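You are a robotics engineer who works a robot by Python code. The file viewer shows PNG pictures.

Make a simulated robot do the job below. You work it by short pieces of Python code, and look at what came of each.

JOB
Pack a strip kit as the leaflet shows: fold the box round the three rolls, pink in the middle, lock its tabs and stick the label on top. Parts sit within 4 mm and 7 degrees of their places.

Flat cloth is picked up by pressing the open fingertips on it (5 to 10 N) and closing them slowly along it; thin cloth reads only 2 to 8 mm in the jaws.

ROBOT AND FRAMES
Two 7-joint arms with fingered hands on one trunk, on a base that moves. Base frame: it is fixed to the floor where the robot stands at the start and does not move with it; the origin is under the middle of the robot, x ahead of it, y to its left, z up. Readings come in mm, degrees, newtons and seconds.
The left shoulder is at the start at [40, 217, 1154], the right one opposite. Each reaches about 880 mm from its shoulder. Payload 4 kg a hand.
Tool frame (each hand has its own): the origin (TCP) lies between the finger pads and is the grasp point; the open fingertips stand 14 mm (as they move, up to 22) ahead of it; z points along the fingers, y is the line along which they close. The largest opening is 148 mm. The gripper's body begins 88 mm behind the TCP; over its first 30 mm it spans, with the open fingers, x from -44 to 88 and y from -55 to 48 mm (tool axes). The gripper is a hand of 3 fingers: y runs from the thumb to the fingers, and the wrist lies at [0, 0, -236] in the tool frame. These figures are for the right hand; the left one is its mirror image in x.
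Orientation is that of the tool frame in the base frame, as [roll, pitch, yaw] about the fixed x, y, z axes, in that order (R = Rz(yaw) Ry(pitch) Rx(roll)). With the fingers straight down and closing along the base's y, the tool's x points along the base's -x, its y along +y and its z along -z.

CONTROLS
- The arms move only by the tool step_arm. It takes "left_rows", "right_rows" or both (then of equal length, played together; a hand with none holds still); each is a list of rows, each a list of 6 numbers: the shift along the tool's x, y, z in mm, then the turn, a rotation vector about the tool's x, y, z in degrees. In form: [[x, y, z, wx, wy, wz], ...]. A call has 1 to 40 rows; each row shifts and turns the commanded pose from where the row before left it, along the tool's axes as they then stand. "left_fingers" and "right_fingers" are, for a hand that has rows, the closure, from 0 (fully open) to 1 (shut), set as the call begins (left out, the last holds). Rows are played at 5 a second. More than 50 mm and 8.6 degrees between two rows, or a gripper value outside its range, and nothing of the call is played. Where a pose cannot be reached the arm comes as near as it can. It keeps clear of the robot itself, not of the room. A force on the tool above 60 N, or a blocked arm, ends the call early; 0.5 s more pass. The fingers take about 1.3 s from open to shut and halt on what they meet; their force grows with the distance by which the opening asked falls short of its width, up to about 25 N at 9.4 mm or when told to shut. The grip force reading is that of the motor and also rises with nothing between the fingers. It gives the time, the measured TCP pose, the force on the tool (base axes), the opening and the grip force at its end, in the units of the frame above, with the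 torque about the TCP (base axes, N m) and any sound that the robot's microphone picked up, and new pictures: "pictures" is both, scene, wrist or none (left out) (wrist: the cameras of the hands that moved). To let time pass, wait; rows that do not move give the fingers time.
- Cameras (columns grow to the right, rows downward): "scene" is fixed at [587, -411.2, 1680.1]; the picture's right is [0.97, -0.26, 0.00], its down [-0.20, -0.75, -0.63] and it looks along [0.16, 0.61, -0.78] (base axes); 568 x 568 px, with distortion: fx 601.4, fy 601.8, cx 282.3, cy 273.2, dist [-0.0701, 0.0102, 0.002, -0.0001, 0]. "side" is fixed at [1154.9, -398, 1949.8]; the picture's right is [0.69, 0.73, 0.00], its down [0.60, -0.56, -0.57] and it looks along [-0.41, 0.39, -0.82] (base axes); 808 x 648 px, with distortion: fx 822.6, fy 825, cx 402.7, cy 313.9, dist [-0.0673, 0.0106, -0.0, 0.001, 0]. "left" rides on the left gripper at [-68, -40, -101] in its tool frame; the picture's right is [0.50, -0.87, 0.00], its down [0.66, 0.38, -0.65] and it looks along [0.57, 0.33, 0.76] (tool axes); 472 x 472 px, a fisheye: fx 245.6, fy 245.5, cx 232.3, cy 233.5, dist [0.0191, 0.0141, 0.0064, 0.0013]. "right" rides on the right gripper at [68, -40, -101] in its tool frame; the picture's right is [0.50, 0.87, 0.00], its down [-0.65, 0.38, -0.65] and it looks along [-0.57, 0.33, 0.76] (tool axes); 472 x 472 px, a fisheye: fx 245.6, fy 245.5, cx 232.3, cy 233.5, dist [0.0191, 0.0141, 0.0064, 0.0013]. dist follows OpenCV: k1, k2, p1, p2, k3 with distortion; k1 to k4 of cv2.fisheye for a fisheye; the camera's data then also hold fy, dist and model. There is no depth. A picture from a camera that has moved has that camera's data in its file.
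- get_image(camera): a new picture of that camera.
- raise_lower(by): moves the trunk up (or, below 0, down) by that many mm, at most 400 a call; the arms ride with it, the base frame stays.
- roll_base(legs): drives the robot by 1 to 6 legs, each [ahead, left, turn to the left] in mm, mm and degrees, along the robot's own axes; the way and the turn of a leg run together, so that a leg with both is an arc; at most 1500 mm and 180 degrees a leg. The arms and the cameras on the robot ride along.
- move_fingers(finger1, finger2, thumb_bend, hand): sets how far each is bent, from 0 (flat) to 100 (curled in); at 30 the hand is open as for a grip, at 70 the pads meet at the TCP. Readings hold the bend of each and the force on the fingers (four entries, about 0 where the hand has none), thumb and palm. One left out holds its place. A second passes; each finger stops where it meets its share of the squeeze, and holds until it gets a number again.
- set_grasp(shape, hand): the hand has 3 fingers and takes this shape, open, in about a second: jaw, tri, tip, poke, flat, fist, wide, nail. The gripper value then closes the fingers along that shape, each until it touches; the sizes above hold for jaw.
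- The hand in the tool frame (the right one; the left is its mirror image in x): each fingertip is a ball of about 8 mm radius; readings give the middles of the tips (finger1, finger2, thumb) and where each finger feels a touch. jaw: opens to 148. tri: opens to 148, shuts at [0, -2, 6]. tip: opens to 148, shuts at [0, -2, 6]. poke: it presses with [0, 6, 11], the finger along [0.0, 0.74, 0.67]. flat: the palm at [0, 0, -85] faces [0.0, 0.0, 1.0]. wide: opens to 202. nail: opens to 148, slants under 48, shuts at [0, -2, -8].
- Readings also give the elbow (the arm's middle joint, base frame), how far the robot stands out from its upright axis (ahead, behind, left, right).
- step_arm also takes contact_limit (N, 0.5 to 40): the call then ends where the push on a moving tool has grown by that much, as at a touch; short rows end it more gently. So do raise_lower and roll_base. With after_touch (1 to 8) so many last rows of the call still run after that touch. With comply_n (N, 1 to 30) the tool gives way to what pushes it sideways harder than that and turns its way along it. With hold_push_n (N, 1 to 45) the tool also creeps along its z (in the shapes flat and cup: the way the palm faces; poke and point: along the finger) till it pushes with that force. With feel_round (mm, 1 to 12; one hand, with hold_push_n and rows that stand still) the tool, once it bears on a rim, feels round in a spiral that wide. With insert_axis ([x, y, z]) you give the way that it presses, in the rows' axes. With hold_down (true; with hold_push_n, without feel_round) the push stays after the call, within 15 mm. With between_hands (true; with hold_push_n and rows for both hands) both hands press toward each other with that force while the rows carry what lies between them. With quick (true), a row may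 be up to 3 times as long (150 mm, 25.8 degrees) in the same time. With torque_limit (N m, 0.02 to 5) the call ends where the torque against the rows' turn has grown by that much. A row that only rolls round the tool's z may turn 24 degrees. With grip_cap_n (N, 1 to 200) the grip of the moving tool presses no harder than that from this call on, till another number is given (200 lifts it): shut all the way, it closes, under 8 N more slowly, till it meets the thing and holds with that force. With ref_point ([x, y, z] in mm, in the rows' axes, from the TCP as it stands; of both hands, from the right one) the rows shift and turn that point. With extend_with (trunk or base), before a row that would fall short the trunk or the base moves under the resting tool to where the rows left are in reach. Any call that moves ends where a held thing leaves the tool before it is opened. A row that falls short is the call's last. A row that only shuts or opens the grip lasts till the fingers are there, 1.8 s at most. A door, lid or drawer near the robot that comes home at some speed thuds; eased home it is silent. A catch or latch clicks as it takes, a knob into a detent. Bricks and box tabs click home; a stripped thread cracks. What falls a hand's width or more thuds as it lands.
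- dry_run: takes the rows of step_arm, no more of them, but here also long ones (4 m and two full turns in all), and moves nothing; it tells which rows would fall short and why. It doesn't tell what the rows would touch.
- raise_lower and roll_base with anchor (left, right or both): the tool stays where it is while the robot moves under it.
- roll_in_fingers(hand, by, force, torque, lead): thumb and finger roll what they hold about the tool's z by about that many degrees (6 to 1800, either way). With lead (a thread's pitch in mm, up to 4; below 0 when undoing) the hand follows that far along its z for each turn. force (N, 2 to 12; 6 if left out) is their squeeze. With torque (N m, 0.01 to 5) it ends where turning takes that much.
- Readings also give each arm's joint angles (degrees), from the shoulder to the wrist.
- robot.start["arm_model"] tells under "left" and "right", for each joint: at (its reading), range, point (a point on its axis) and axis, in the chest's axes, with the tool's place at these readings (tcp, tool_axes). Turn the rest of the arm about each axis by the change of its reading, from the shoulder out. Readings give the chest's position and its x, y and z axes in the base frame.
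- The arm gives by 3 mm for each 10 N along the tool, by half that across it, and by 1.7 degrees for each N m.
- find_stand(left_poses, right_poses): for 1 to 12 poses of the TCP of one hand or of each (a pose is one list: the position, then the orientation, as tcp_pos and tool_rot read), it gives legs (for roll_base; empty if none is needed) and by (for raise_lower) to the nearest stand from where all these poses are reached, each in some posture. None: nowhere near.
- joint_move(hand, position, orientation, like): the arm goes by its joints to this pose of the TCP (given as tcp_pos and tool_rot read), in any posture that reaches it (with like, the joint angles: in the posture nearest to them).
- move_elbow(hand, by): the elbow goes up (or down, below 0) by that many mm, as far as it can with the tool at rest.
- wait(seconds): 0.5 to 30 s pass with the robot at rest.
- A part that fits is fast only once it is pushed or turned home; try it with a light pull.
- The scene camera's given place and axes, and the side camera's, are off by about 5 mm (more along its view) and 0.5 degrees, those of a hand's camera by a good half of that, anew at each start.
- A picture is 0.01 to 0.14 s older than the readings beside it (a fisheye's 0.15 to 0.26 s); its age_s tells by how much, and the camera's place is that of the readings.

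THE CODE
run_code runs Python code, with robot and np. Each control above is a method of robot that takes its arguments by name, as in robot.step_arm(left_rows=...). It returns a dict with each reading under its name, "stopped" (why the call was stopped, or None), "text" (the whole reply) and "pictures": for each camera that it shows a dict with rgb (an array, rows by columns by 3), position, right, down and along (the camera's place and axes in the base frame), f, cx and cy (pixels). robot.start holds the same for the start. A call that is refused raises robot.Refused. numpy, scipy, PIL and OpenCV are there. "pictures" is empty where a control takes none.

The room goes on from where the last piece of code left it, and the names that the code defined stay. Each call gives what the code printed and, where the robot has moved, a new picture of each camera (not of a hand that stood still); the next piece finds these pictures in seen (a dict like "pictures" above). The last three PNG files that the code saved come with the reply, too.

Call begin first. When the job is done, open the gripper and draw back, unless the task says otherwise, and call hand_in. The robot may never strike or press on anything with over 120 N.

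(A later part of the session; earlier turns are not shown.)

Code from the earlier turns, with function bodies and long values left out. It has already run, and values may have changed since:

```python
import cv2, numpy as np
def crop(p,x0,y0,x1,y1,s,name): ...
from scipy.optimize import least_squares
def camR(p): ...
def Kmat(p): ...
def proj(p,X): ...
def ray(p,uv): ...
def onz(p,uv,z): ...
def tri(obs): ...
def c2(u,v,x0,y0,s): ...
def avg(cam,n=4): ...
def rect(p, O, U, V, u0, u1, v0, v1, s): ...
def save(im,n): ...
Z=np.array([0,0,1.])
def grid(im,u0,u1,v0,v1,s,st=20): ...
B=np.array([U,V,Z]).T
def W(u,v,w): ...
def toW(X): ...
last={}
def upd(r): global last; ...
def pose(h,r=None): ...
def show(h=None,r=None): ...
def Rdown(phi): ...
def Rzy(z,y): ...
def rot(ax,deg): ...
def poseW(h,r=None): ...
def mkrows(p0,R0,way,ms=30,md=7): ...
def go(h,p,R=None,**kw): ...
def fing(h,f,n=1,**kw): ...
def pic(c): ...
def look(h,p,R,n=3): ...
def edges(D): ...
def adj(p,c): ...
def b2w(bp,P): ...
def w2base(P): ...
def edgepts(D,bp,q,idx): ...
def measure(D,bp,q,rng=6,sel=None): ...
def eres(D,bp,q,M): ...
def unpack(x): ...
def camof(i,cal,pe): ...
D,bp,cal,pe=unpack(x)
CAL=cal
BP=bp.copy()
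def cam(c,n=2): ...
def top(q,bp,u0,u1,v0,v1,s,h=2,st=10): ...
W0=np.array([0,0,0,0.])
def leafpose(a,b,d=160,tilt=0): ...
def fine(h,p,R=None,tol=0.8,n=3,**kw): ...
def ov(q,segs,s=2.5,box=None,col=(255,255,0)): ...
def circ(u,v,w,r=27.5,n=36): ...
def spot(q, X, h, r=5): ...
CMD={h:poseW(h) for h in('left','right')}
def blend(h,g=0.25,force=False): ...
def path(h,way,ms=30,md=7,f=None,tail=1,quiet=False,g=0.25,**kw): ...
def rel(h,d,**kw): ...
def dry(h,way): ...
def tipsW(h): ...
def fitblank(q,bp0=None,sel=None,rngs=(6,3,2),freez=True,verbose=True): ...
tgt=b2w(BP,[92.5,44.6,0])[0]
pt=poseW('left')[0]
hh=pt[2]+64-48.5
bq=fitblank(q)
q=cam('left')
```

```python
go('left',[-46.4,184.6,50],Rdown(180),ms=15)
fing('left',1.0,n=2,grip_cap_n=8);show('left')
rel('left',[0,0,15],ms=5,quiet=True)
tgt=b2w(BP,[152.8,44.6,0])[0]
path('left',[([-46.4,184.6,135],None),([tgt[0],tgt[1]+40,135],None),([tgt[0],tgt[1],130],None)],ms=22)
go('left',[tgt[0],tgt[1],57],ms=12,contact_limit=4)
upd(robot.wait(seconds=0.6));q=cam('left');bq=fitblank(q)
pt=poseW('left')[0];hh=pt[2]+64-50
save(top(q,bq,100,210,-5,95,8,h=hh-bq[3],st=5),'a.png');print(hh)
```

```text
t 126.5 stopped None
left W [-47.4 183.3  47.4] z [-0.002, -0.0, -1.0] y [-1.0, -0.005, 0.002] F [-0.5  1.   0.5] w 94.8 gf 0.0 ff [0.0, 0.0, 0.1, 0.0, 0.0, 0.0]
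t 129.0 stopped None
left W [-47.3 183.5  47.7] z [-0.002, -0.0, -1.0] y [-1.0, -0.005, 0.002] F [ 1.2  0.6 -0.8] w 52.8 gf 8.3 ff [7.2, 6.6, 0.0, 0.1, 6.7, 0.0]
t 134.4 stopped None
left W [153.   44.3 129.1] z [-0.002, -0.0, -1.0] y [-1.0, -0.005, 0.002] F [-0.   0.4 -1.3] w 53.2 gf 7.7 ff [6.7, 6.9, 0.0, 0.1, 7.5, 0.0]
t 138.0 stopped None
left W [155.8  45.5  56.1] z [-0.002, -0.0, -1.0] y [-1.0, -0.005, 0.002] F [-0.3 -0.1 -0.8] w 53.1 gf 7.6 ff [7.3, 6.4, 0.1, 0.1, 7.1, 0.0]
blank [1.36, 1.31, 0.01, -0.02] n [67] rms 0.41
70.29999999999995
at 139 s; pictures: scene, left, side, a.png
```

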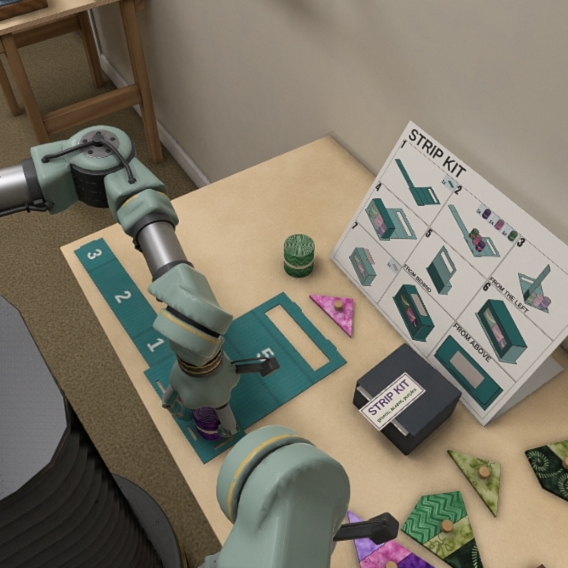

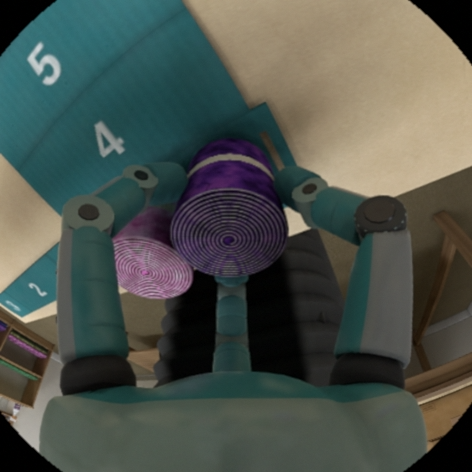

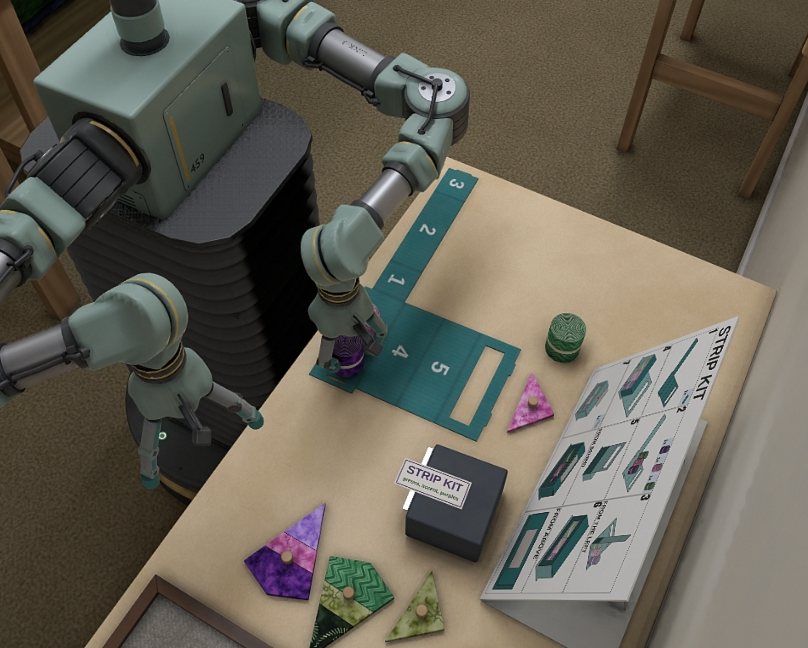

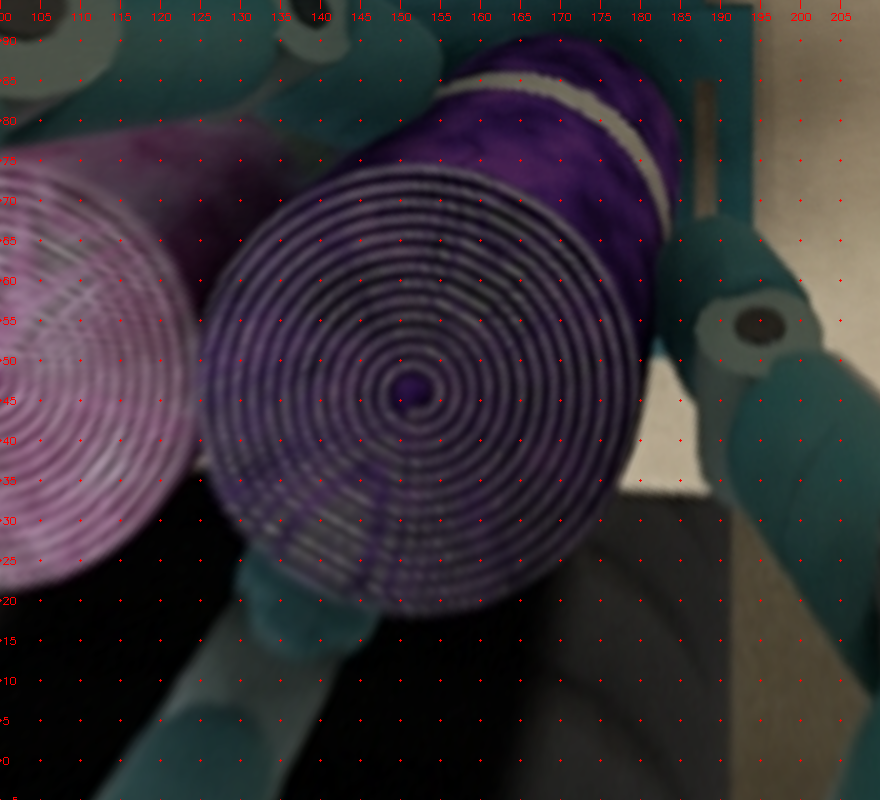

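```python
rel('left',[-0.2,-2.5,-2],g=0)
rel('left',[0,0,-9],ms=1,contact_limit=2.0,tail=0)
upd(robot.wait(seconds=0.6));print(last['left_mean force'])
q=cam('left');bq=fitblank(q)
save(top(q,bq,100,210,-5,95,8,h=66,st=5),'a.png')
```

```text
t 139.4 stopped None
left W [155.6  44.1  53.2] z [-0.002, 0.002, -1.0] y [-1.0, -0.005, 0.002] F [-0.1 -0.2 -0.2] w 53.1 gf 7.8 ff [6.9, 6.4, 0.1, 0.2, 7.6, 0.1]
t 141.1 stopped stopped in row 6 (left hand): the force on the tool changed by as much as was asked; the commanded pose now lies on the row's line, as far along as the tool got
left W [154.3  42.9  50.6] z [-0.002, -0.0, -1.0] y [-1.0, -0.005, 0.002] F [-0.2  0.2 -1.1] w 53.1 gf 8.1 ff [6.9, 6.6, 0.0, 0.0, 7.5, 0.0]
[0.01, -0.34, 0.0]
blank [2.5, 0.81, -0.01, 1.14] n [66] rms 0.16
at 142 s; pictures: scene, left, side, a.png
```

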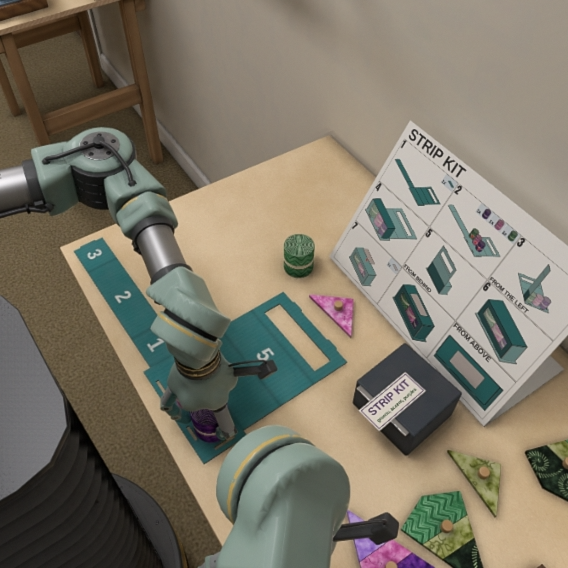

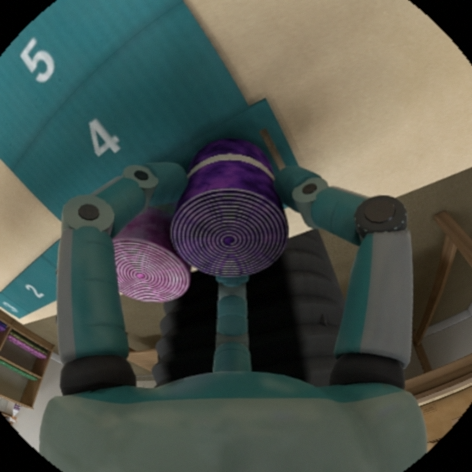

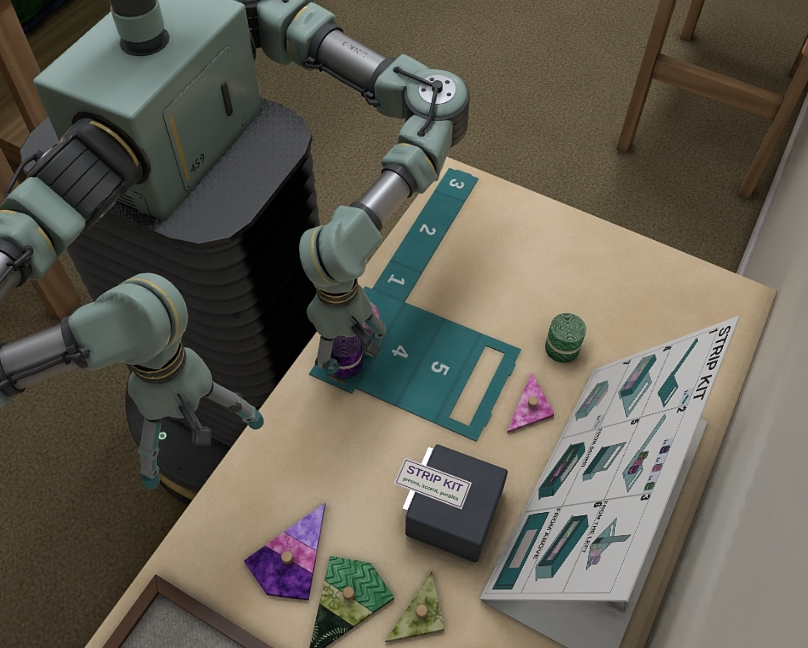

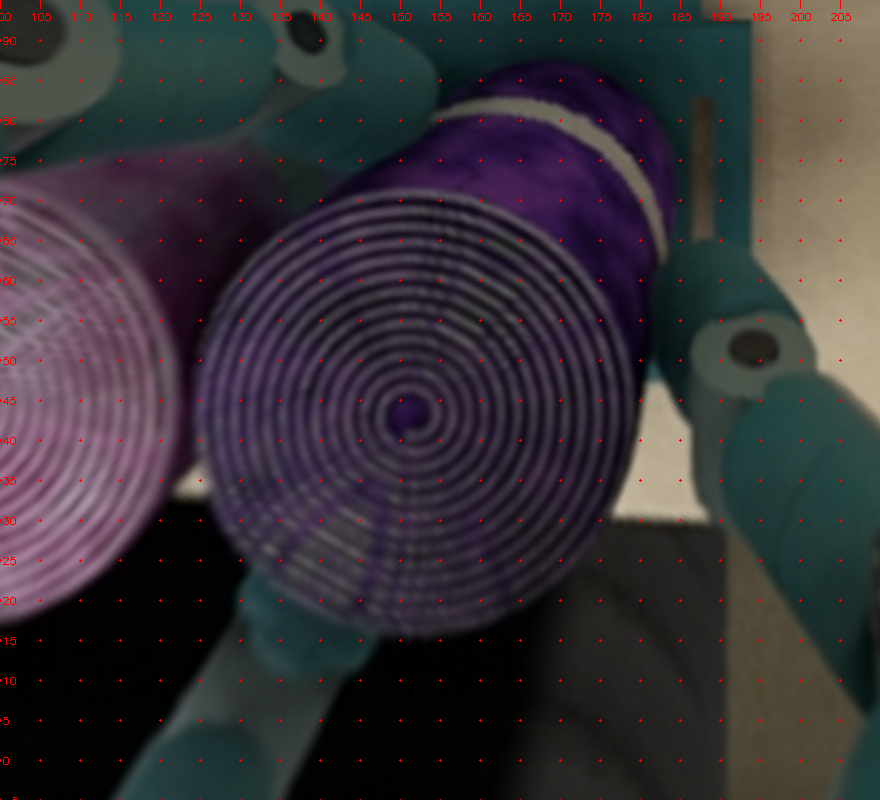

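```python
rel('left',[0,0,-0.7],g=0,quiet=True)
fing('left',0.52,n=3);show('left')
rel('left',[0,0,45],ms=10)
go('left',[122,10,130],Rdown(210),f=0.0)
upd(robot.wait(seconds=0.6))
q=cam('left');bq=fitblank(q)
save(top(q,bq,40,210,-5,95,8,h=66,st=5),'a.png')
```

```text
t 143.9 stopped None
left W [153.1  44.1  50.1] z [-0.002, 0.002, -1.0] y [-1.0, -0.005, 0.002] F [0.3 0.1 0.8] w 70.8 gf 0.0 ff [0.0, 0.0, 0.0, 0.1, 0.0, 0.0]
t 145.6 stopped None
left W [155.1  43.3  94.9] z [-0.002, -0.0, -1.0] y [-1.0, -0.005, 0.002] F [ 0.5 -0.5 -0.5] w 70.8 gf 0.1 ff [0.0, 0.0, 0.0, 0.0, 0.1, 0.1]
t 147.1 stopped None
left W [121.5   8.5 128.4] z [-0.002, -0.001, -1.0] y [-0.867, -0.498, 0.002] F [ 0.4 -0.3 -0.7] w 147.3 gf 0.2 ff [0.1, 0.0, 0.0, 0.1, 0.0, 0.0]
blank [0.95, 0.11, 0.05, -0.51] n [64] rms 0.1
at 148 s; pictures: scene, left, side, a.png
```

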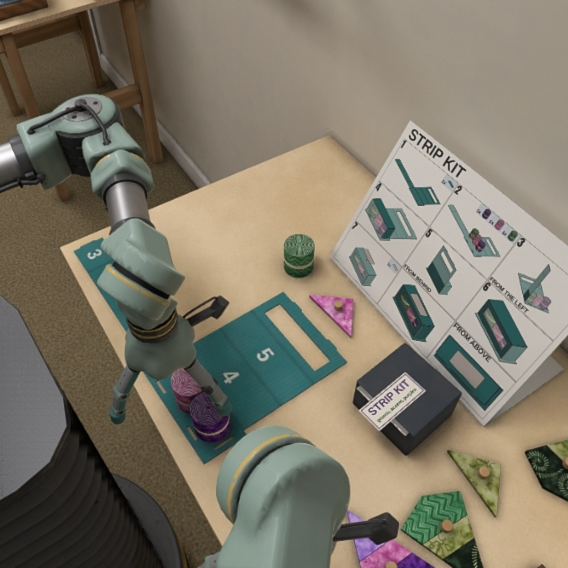

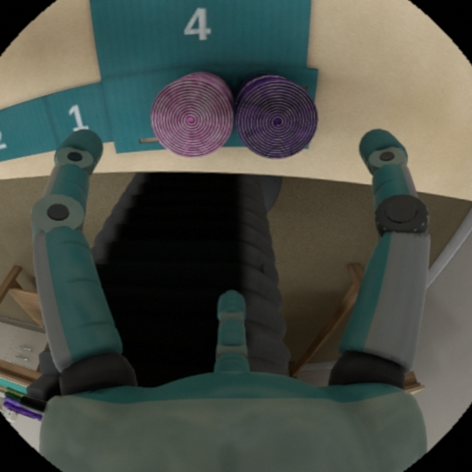

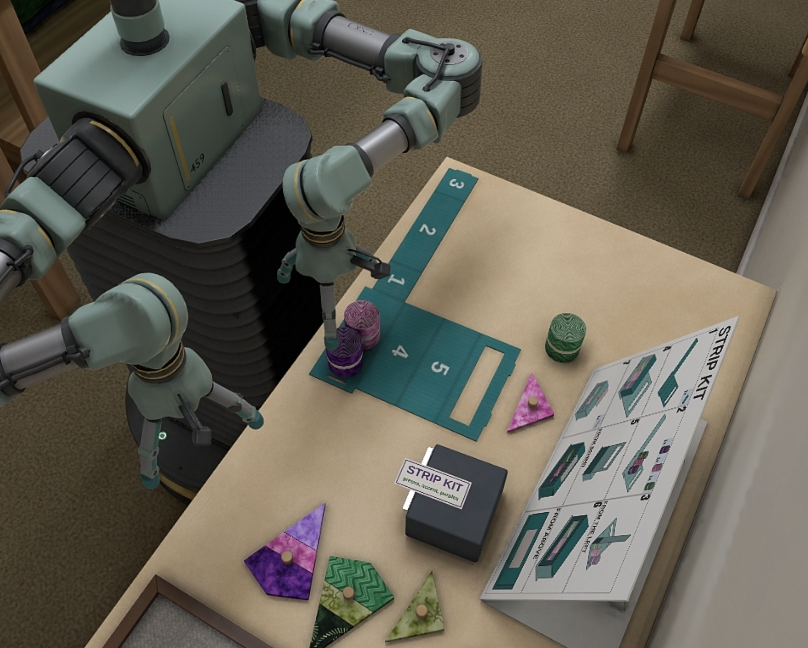

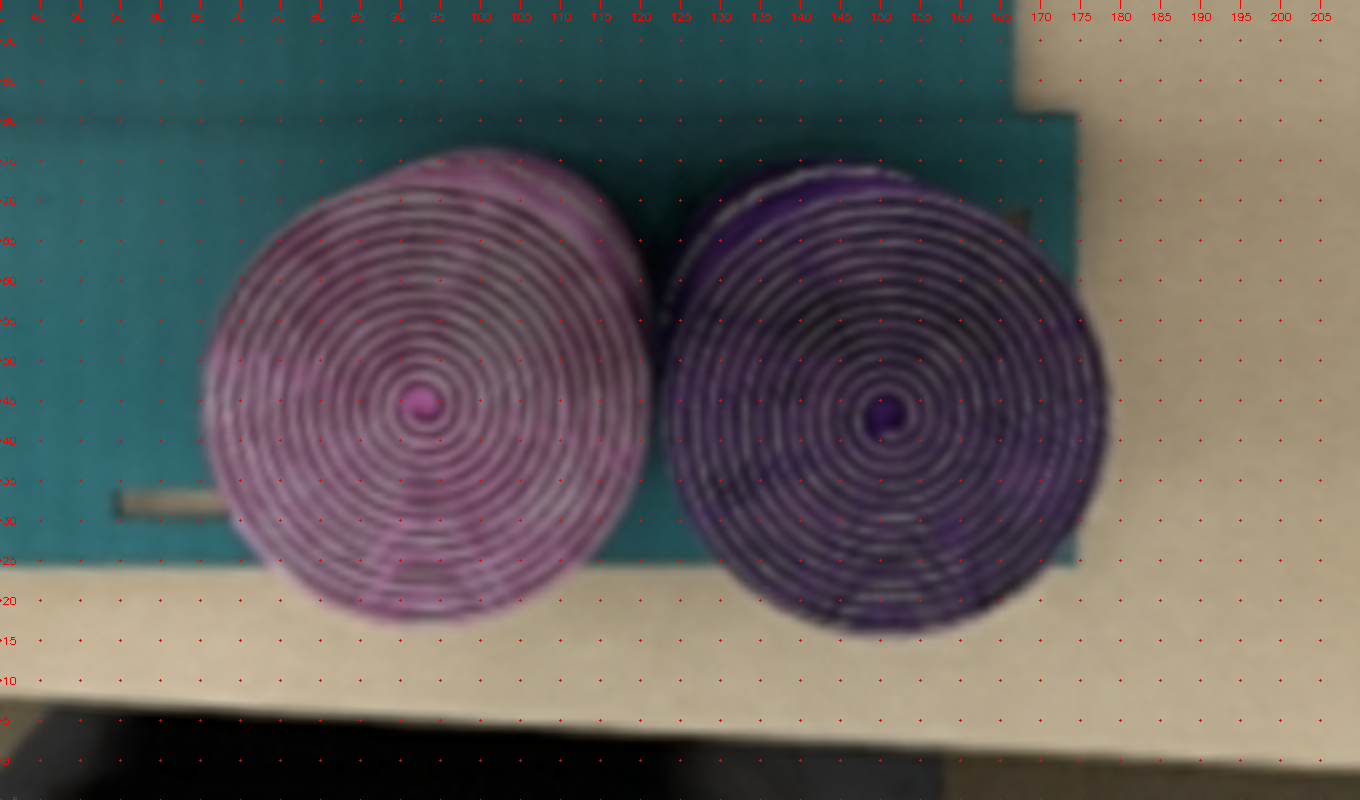

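```python
def ringc(q,bp,c,h=66):
    c=np.array(c,float);s=6;Rb=B@rot(Z,bp[2]);Ob=w2base(b2w(bp,[0,0,h]))[0]
    for it in range(3):
        im=rect(q,Ob,Rb[:,0],Rb[:,1],c[0]-24,c[0]+24,c[1]-24,c[1]+24,s).astype(float)[...,1]
        im=cv2.GaussianBlur(im,(0,0),1.5)-cv2.GaussianBlur(im,(0,0),6)
        gy,gx=np.gradient(im);gy=-gy
        uu,vv=np.meshgrid(np.arange(im.shape[1])/s-24,24-np.arange(im.shape[0])/s);rr=np.hypot(uu,vv)
        gm=np.hypot(gx,gy)+1e-9;cs=np.abs(gx*uu+gy*vv)/(gm*(rr+1e-9))
        m=(rr>3)&(rr<17)&(cs>0.85)
        A=np.c_[gy[m],-gx[m]]/rr[m][:,None];b=(gy*uu-gx*vv)[m]/rr[m]
        c=c+np.linalg.lstsq(A,b,rcond=None)[0]
    return c
print(ringc(q,bq,(92.5,44.6)),ringc(q,bq,(152,44)))
cur=b2w(BP,[151,43.3,0])[0]
go('left',[cur[0],cur[1],110],Rdown(180),f=0.5)
go('left',[cur[0],cur[1],52],ms=12,contact_limit=3)
fing('left',1.0,n=2,grip_cap_n=6);show('left')
upd(robot.wait(seconds=0.6));q=cam('left');bq=fitblank(q);c0=ringc(q,bq,(151,43.3));print(c0)
save(top(q,bq,60,210,-5,95,8,h=66,st=5),'a.png')
```

```text
[92.8 44.3] [151.1  42.9]
t 149.4 stopped None
left W [151.8  42.4 110.9] z [-0.007, 0.002, -1.0] y [-1.0, 0.005, 0.007] F [ 0.4 -0.1  0.7] w 74.3 gf 0.1 ff [0.0, 0.0, 0.0, 0.0, 0.0, 0.0]
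t 152.2 stopped None
left W [151.9  43.5  52.5] z [-0.005, 0.0, -1.0] y [-1.0, 0.003, 0.005] F [ 0.6 -0.2  0.2] w 74.4 gf 0.0 ff [0.1, 0.1, 0.0, 0.0, 0.0, 0.0]
t 153.7 stopped None
left W [151.9  43.5  52.5] z [-0.005, 0.0, -1.0] y [-1.0, 0.003, 0.005] F [ 0.8  0.4 -1.1] w 52.9 gf 5.9 ff [5.1, 5.1, 0.0, 0.1, 5.3, 0.1]
blank [1.05, 0.16, -0.0, 0.77] n [65] rms 0.12
[149.7  43. ]
at 154 s; pictures: scene, left, side, a.png
```

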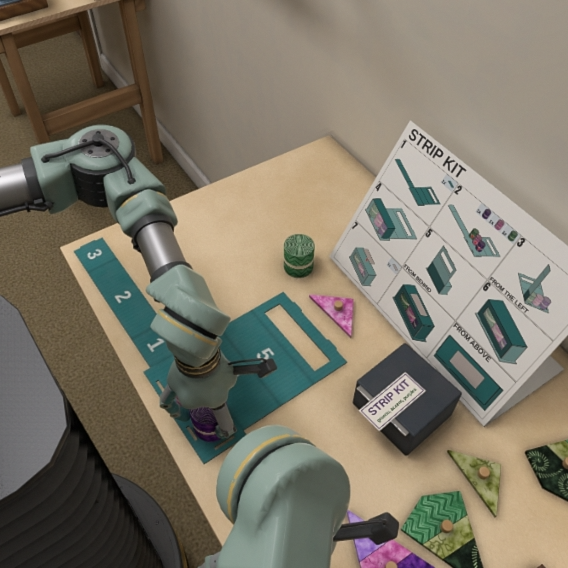

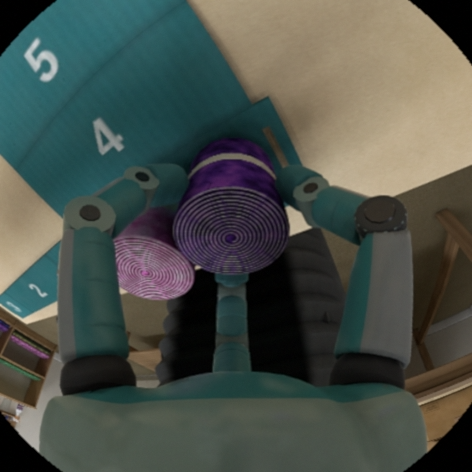

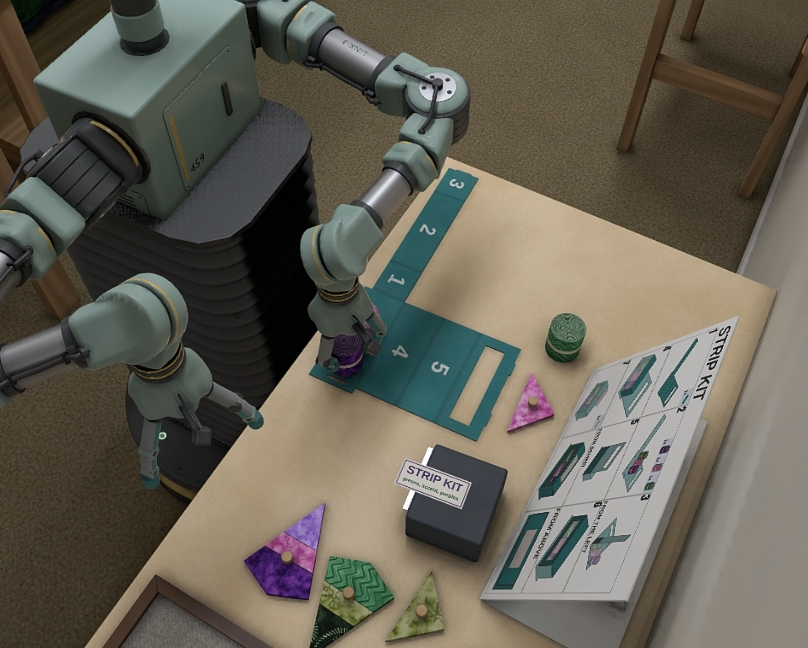

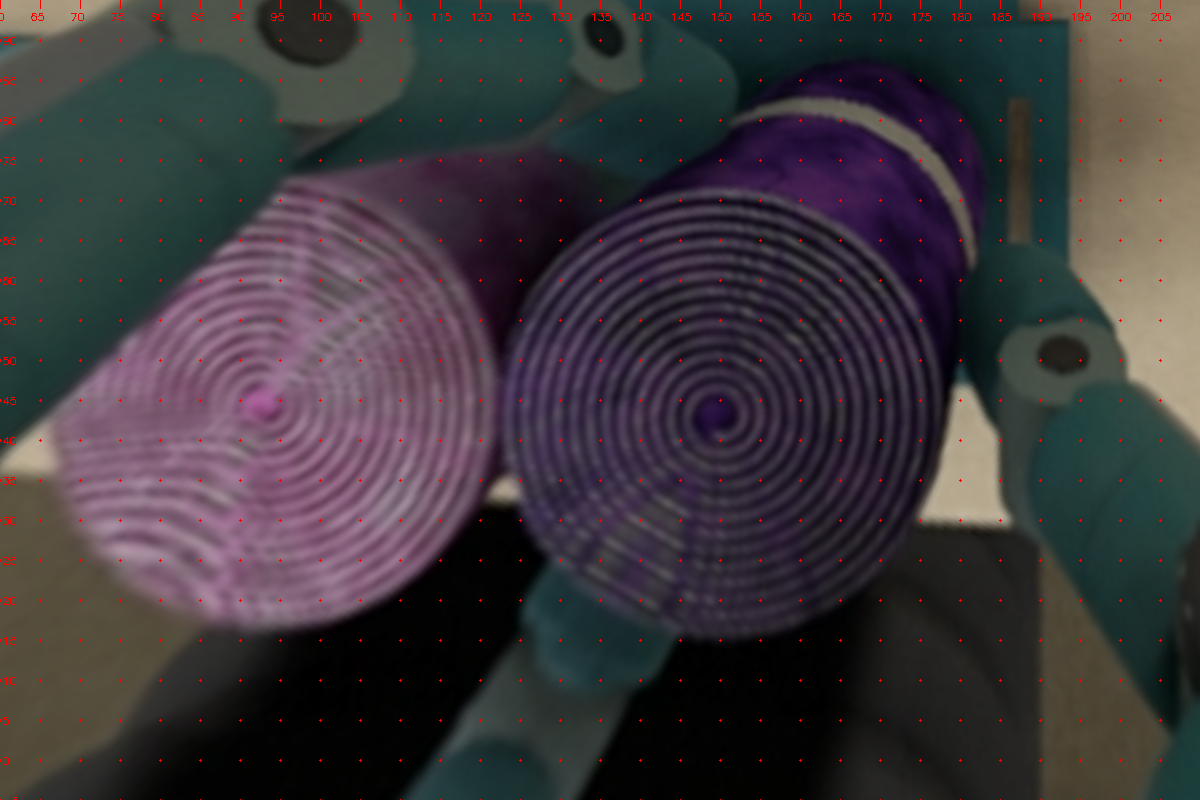

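```python
def setroll(h,want,c,n=3,tol=0.9):
    want=np.array(want)
    for i in range(n):
        d=np.r_[want-c,0]
        p0=CMD[h][0].copy()
        path(h,[(p0+[0,0,2.5],None),(p0+d+[0,0,2.5],None)],g=0,quiet=True)
        r=rel(h,[0,0,-7],ms=1,contact_limit=2,tail=0,quiet=True)
        upd(robot.wait(seconds=0.6));q=cam(h);bq=fitblank(q);c=ringc(q,bq,want);print('roll',c,last[h+'_mean force'])
        if np.linalg.norm(c-want)<tol: break
    return c
setroll('left',(152.8,44.6),c0)
fing('left',0.52,n=3);show('left')
rel('left',[0,0,55],ms=10)
go('left',[122,10,130],Rdown(210),f=0.0)
upd(robot.wait(seconds=0.6))
q=cam('left');bq=fitblank(q);print(ringc(q,bq,(92.5,44.6)),ringc(q,bq,(152,44)))
print(dry('left',[([-30.3,349.3,120],Rdown(240)),([-30.3,349.3,50],Rdown(240))]))
```

```text
t 157.1 stopped stopped in row 6 (left hand): the force on the tool changed by as much as was asked; the commanded pose now lies on the row's line, as far along as the tool got
left W [156.7  46.3  51.2] z [-0.005, 0.0, -1.0] y [-1.0, 0.003, 0.005] F [ 0.4 -0.5  0.7] w 53.1 gf 5.8 ff [5.7, 5.6, 0.0, 0.0, 4.6, 0.0]
blank [1.55, -0.06, -0.06, 0.55] n [69] rms 0.13
roll [153.   45.5] [0.25, 0.35, 1.23]
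t 159.9 stopped stopped in row 5 (left hand): the force on the tool changed by as much as was asked; the commanded pose now lies on the row's line, as far along as the tool got
left W [156.8  44.7  51.6] z [-0.007, 0.0, -1.0] y [-1.0, 0.003, 0.007] F [-0.5  0.4  0.3] w 52.8 gf 6.4 ff [6.2, 5.9, 0.0, 0.0, 4.3, 0.1]
blank [4.39, -0.3, -0.06, 0.17] n [65] rms 0.35
roll [151.3  44.5] [-0.05, 0.36, 0.28]
t 163.0 stopped stopped in row 7 (left hand): the force on the tool changed by as much as was asked; the commanded pose now lies on the row's line, as far along as the tool got
left W [157.6  43.3  51.6] z [-0.005, 0.0, -1.0] y [-1.0, 0.003, 0.005] F [-0.8  0.2  1.5] w 51.8 gf 6.1 ff [5.9, 5.7, 0.0, 0.0, 3.6, 0.0]
blank [2.62, 0.28, -0.11, -0.34] n [67] rms 0.13
roll [153.1  44.3] [-0.22, 0.75, 1.46]
t 165.1 stopped None
left W [158.1  43.4  51.3] z [-0.005, 0.002, -1.0] y [-1.0, 0.007, 0.005] F [ 0.4 -0.4  0.7] w 70.5 gf 0.0 ff [0.0, 0.0, 0.1, 0.0, 0.0, 0.0]
t 166.8 stopped None
left W [157.1  45.7 108. ] z [-0.005, 0.004, -1.0] y [-1.0, 0.007, 0.005] F [-0.8  0.7  0. ] w 70.5 gf 0.1 ff [0.1, 0.0, 0.0, 0.0, 0.1, 0.0]
t 168.1 stopped None
left W [120.2  11.4 132.7] z [0.005, 0.005, -1.0] y [-0.863, -0.505, -0.007] F [-0.5  0.8  0.2] w 147.2 gf 0.0 ff [0.0, 0.1, 0.0, 0.1, 0.0, 0.1]
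blank [1.52, 0.13, 0.09, -0.75] n [63] rms 0.08
[92.6 44.1] [153.4  44. ]
left hand would fall short: row 2, 3 (row 2: the arm is stretched; short by 27.0 mm and 2.0 degrees; no clear posture reaches the last pose from here; it does with the base 100.0 mm ahead and 0.0 to the left; it does with the tool turned by [-5.0, -30.0, 0.0] degrees about the base axes; with extend_with the robot looks for a place from which the rows are in reach)
at 169 s; pictures: scene, left, side
```

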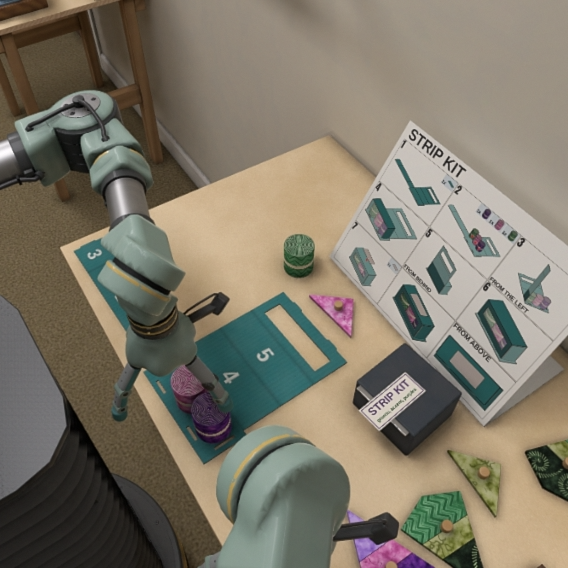

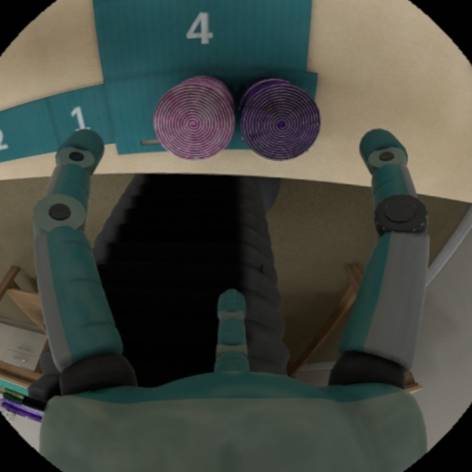

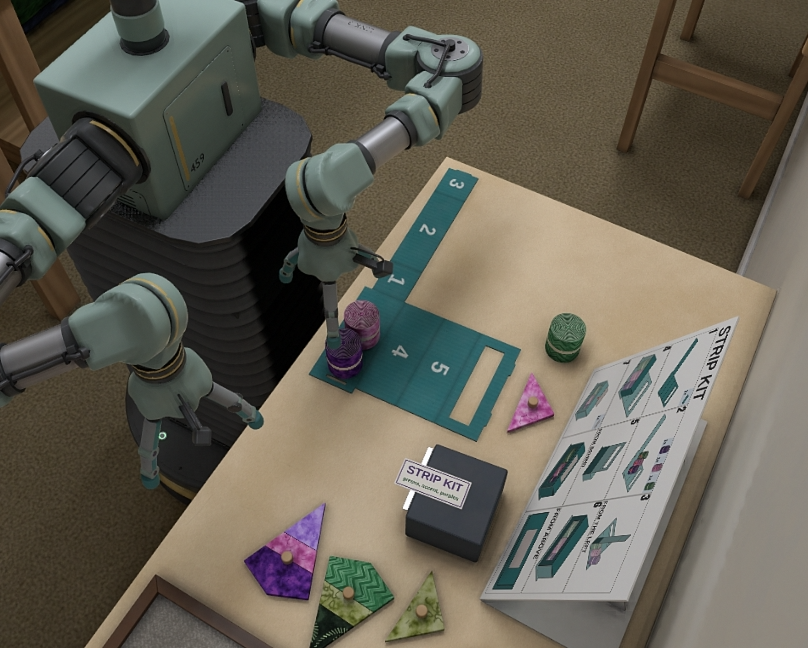

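```python
s_=adj(seen['side'],CAL['side']);c_=adj(seen['scene'],CAL['scene'])
cx_=toW([184.3,-13.8,0]);print(cx_)
segs=[]
for w in (0,200):
    for rr in (170,200,230): segs.append(np.array([[u,cx_[1]+rr,w] for u in np.arange(-100,160,6.)]))
save(ov(s_,segs,2,(0,0,500,520)),'a.png');save(ov(c_,segs,3,(0,200,300,568)),'b.png')
```

```text
[  31.5 -340.3 -800. ]
at 169 s; pictures: a.png, b.png
```

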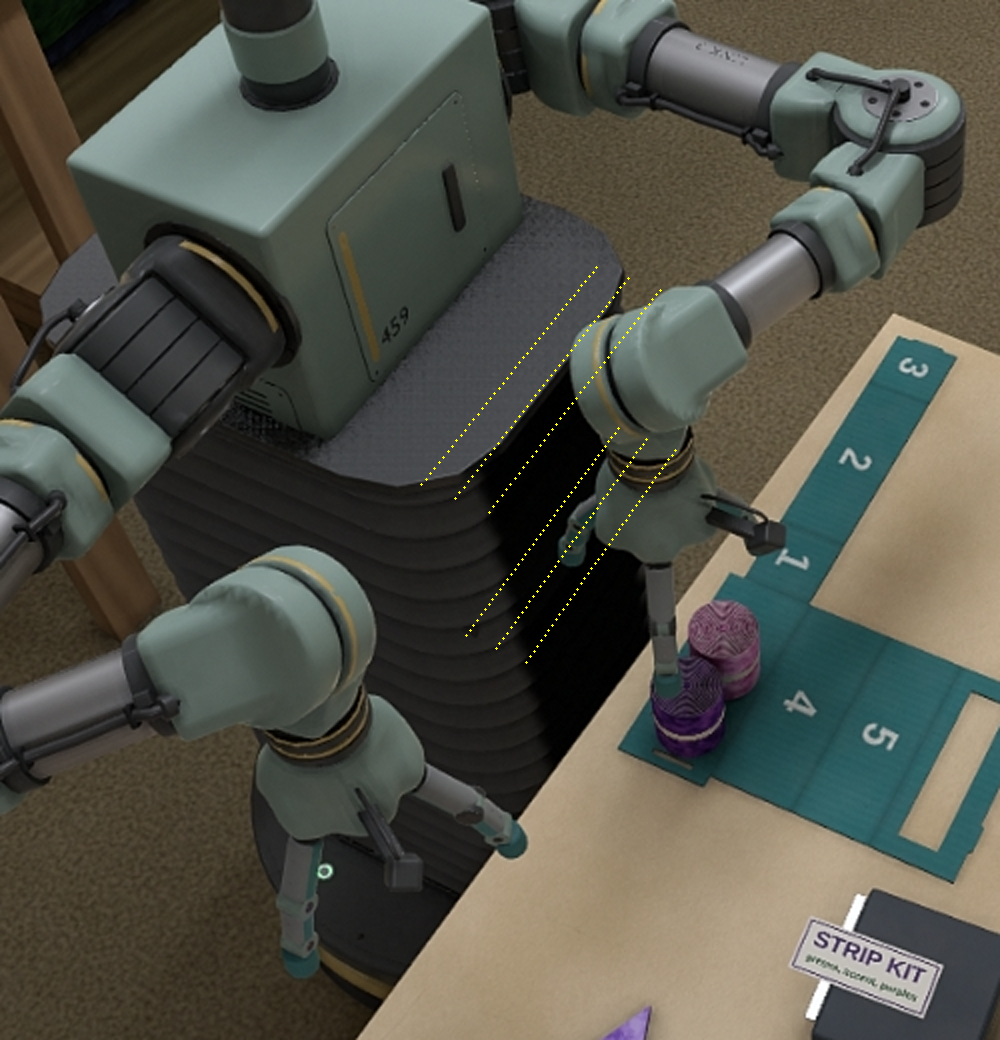

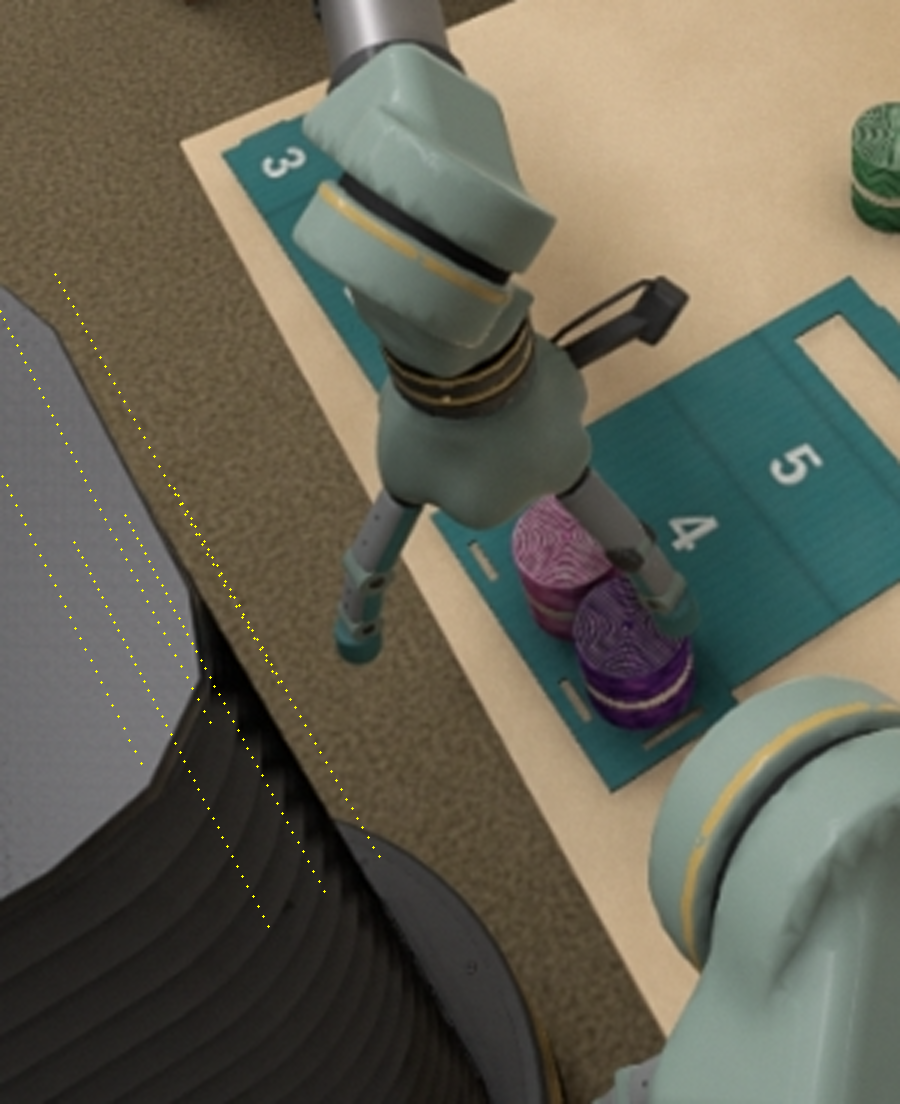

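```python
def drive(a,l=0,t=0,**kw):
    r=upd(robot.roll_base(legs=[[a,l,t]],**kw));upd(robot.wait(seconds=0.5))
    for h in CMD: blend(h,force=True)
    print(r['stopped'],toW(last['robot x, y, heading'][:2]+[0]),last['robot x, y, heading'][2])
drive(55)
way=[([-30.3,300,130],Rdown(240)),([-30.3,349.3,100],Rdown(240))]
print(dry('left',way+[([-30.3,349.3,50],None)]))
path('left',way,f=0.4)
upd(robot.wait(seconds=0.6));q=cam('left');cg=ringc(q,W0,(-30.3,349.3),64);print(cg)
```

```text
None [  33.  -283.2 -800. ] 20.5
every row is in reach
t 174.0 stopped None
left W [-30.1 349.3 100.3] z [-0.001, -0.002, -1.0] y [-0.498, -0.867, 0.002] F [0.1 1.1 0.1] w 88.6 gf 0.1 ff [0.1, 0.1, 0.0, 0.0, 0.1, 0.0]
[-32.8 349.9]
at 175 s; pictures: scene, right, left, side
```

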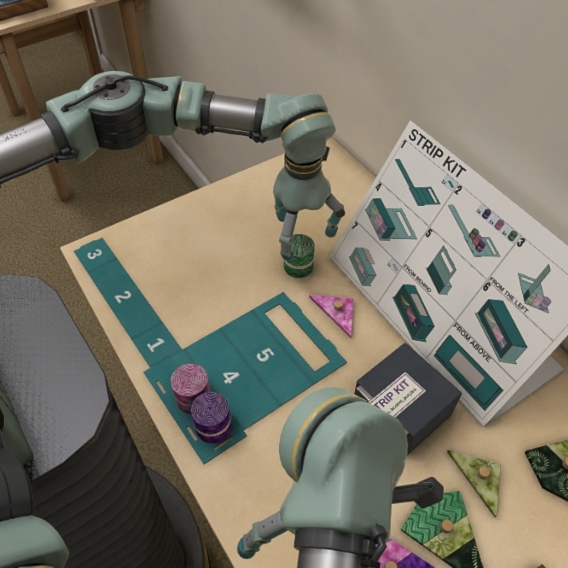

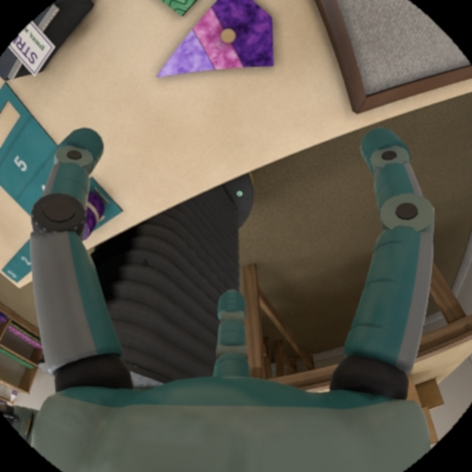

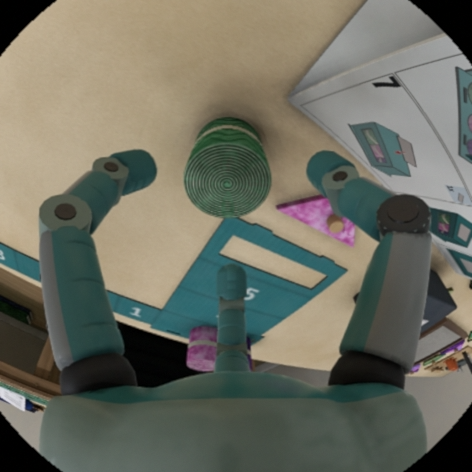

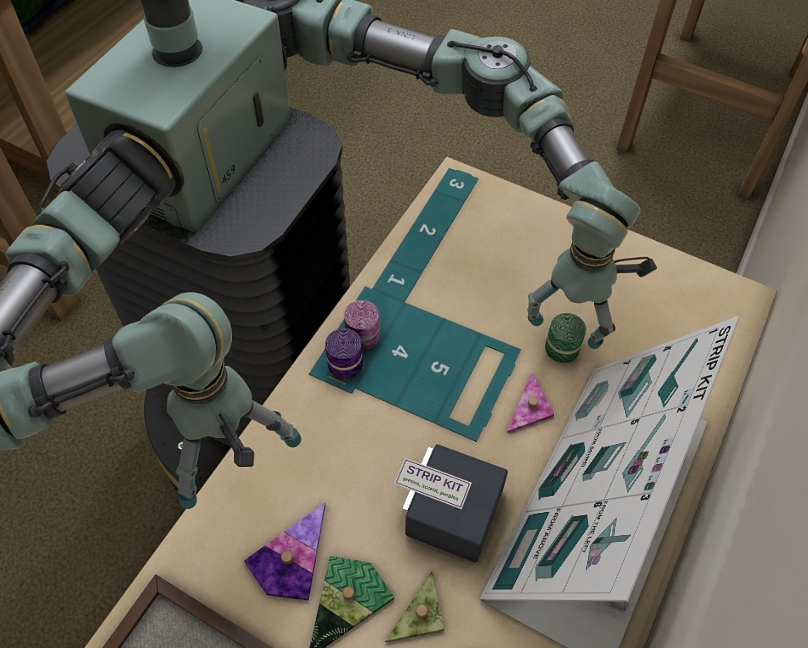

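```python
go('left',[-32,349.8,51],ms=12,contact_limit=3)
fing('left',1.0,n=2,grip_cap_n=8);show('left')
rel('left',[0,0,15],ms=5,quiet=True)
path('left',[([-32,349,120],None),([-20,230,135],None)],ms=22)
drive(-55)
tgt=b2w(BP,[32.2,44.6,0])[0]
path('left',[([tgt[0]-8,tgt[1]+10,135],Rdown(240)),([tgt[0]-8,tgt[1],100],None)],ms=22)
go('left',[tgt[0],tgt[1],58],ms=12,contact_limit=4)
upd(robot.wait(seconds=0.6));q=cam('left');bq=fitblank(q)
pt=poseW('left')[0];hh=pt[2]+64-51
save(top(q,bq,-20,130,-5,95,8,h=hh-bq[3],st=5),'a.png');c0=ringc(q,bq,(32,45),hh-bq[3]);print(hh,c0)
```

```text
t 177.4 stopped None
left W [-33.3 349.8  50.7] z [-0.001, -0.002, -1.0] y [-0.497, -0.868, 0.002] F [ 0.8  0.  -0.6] w 88.6 gf 0.1 ff [0.0, 0.1, 0.0, 0.1, 0.1, 0.0]
t 179.5 stopped None
left W [-33.1 349.7  50.4] z [-0.001, -0.002, -1.0] y [-0.498, -0.867, 0.002] F [0.7 0.1 0.4] w 50.3 gf 8.1 ff [7.0, 7.0, 0.0, 0.1, 7.7, 0.0]
t 182.9 stopped None
left W [-19.8 229.  139.4] z [-0.002, 0.001, -1.0] y [-0.497, -0.868, -0.0] F [-0.8  0.2 -0.6] w 50.4 gf 7.6 ff [7.4, 7.3, 0.1, 0.0, 8.3, 0.0]
None [  33.1 -338.9 -800. ] 20.8
t 187.2 stopped None
left W [27.2 45.6 96.3] z [-0.002, 0.001, -1.0] y [-0.5, -0.866, 0.0] F [-0.1 -0.4 -0.8] w 50.4 gf 8.4 ff [7.7, 7.4, 0.1, 0.0, 8.4, 0.0]
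t 189.4 stopped None
left W [35.5 43.9 56.6] z [-0.002, -0.001, -1.0] y [-0.495, -0.869, 0.002] F [-0.1 -0.5 -0.9] w 50.4 gf 7.8 ff [7.7, 7.4, 0.0, 0.0, 8.5, 0.0]
blank [2.16, 0.36, -0.0, -0.36] n [51] rms 0.19
69.70000000000005 [32.3 42.5]
at 190 s; pictures: scene, right, left, side, a.png
```

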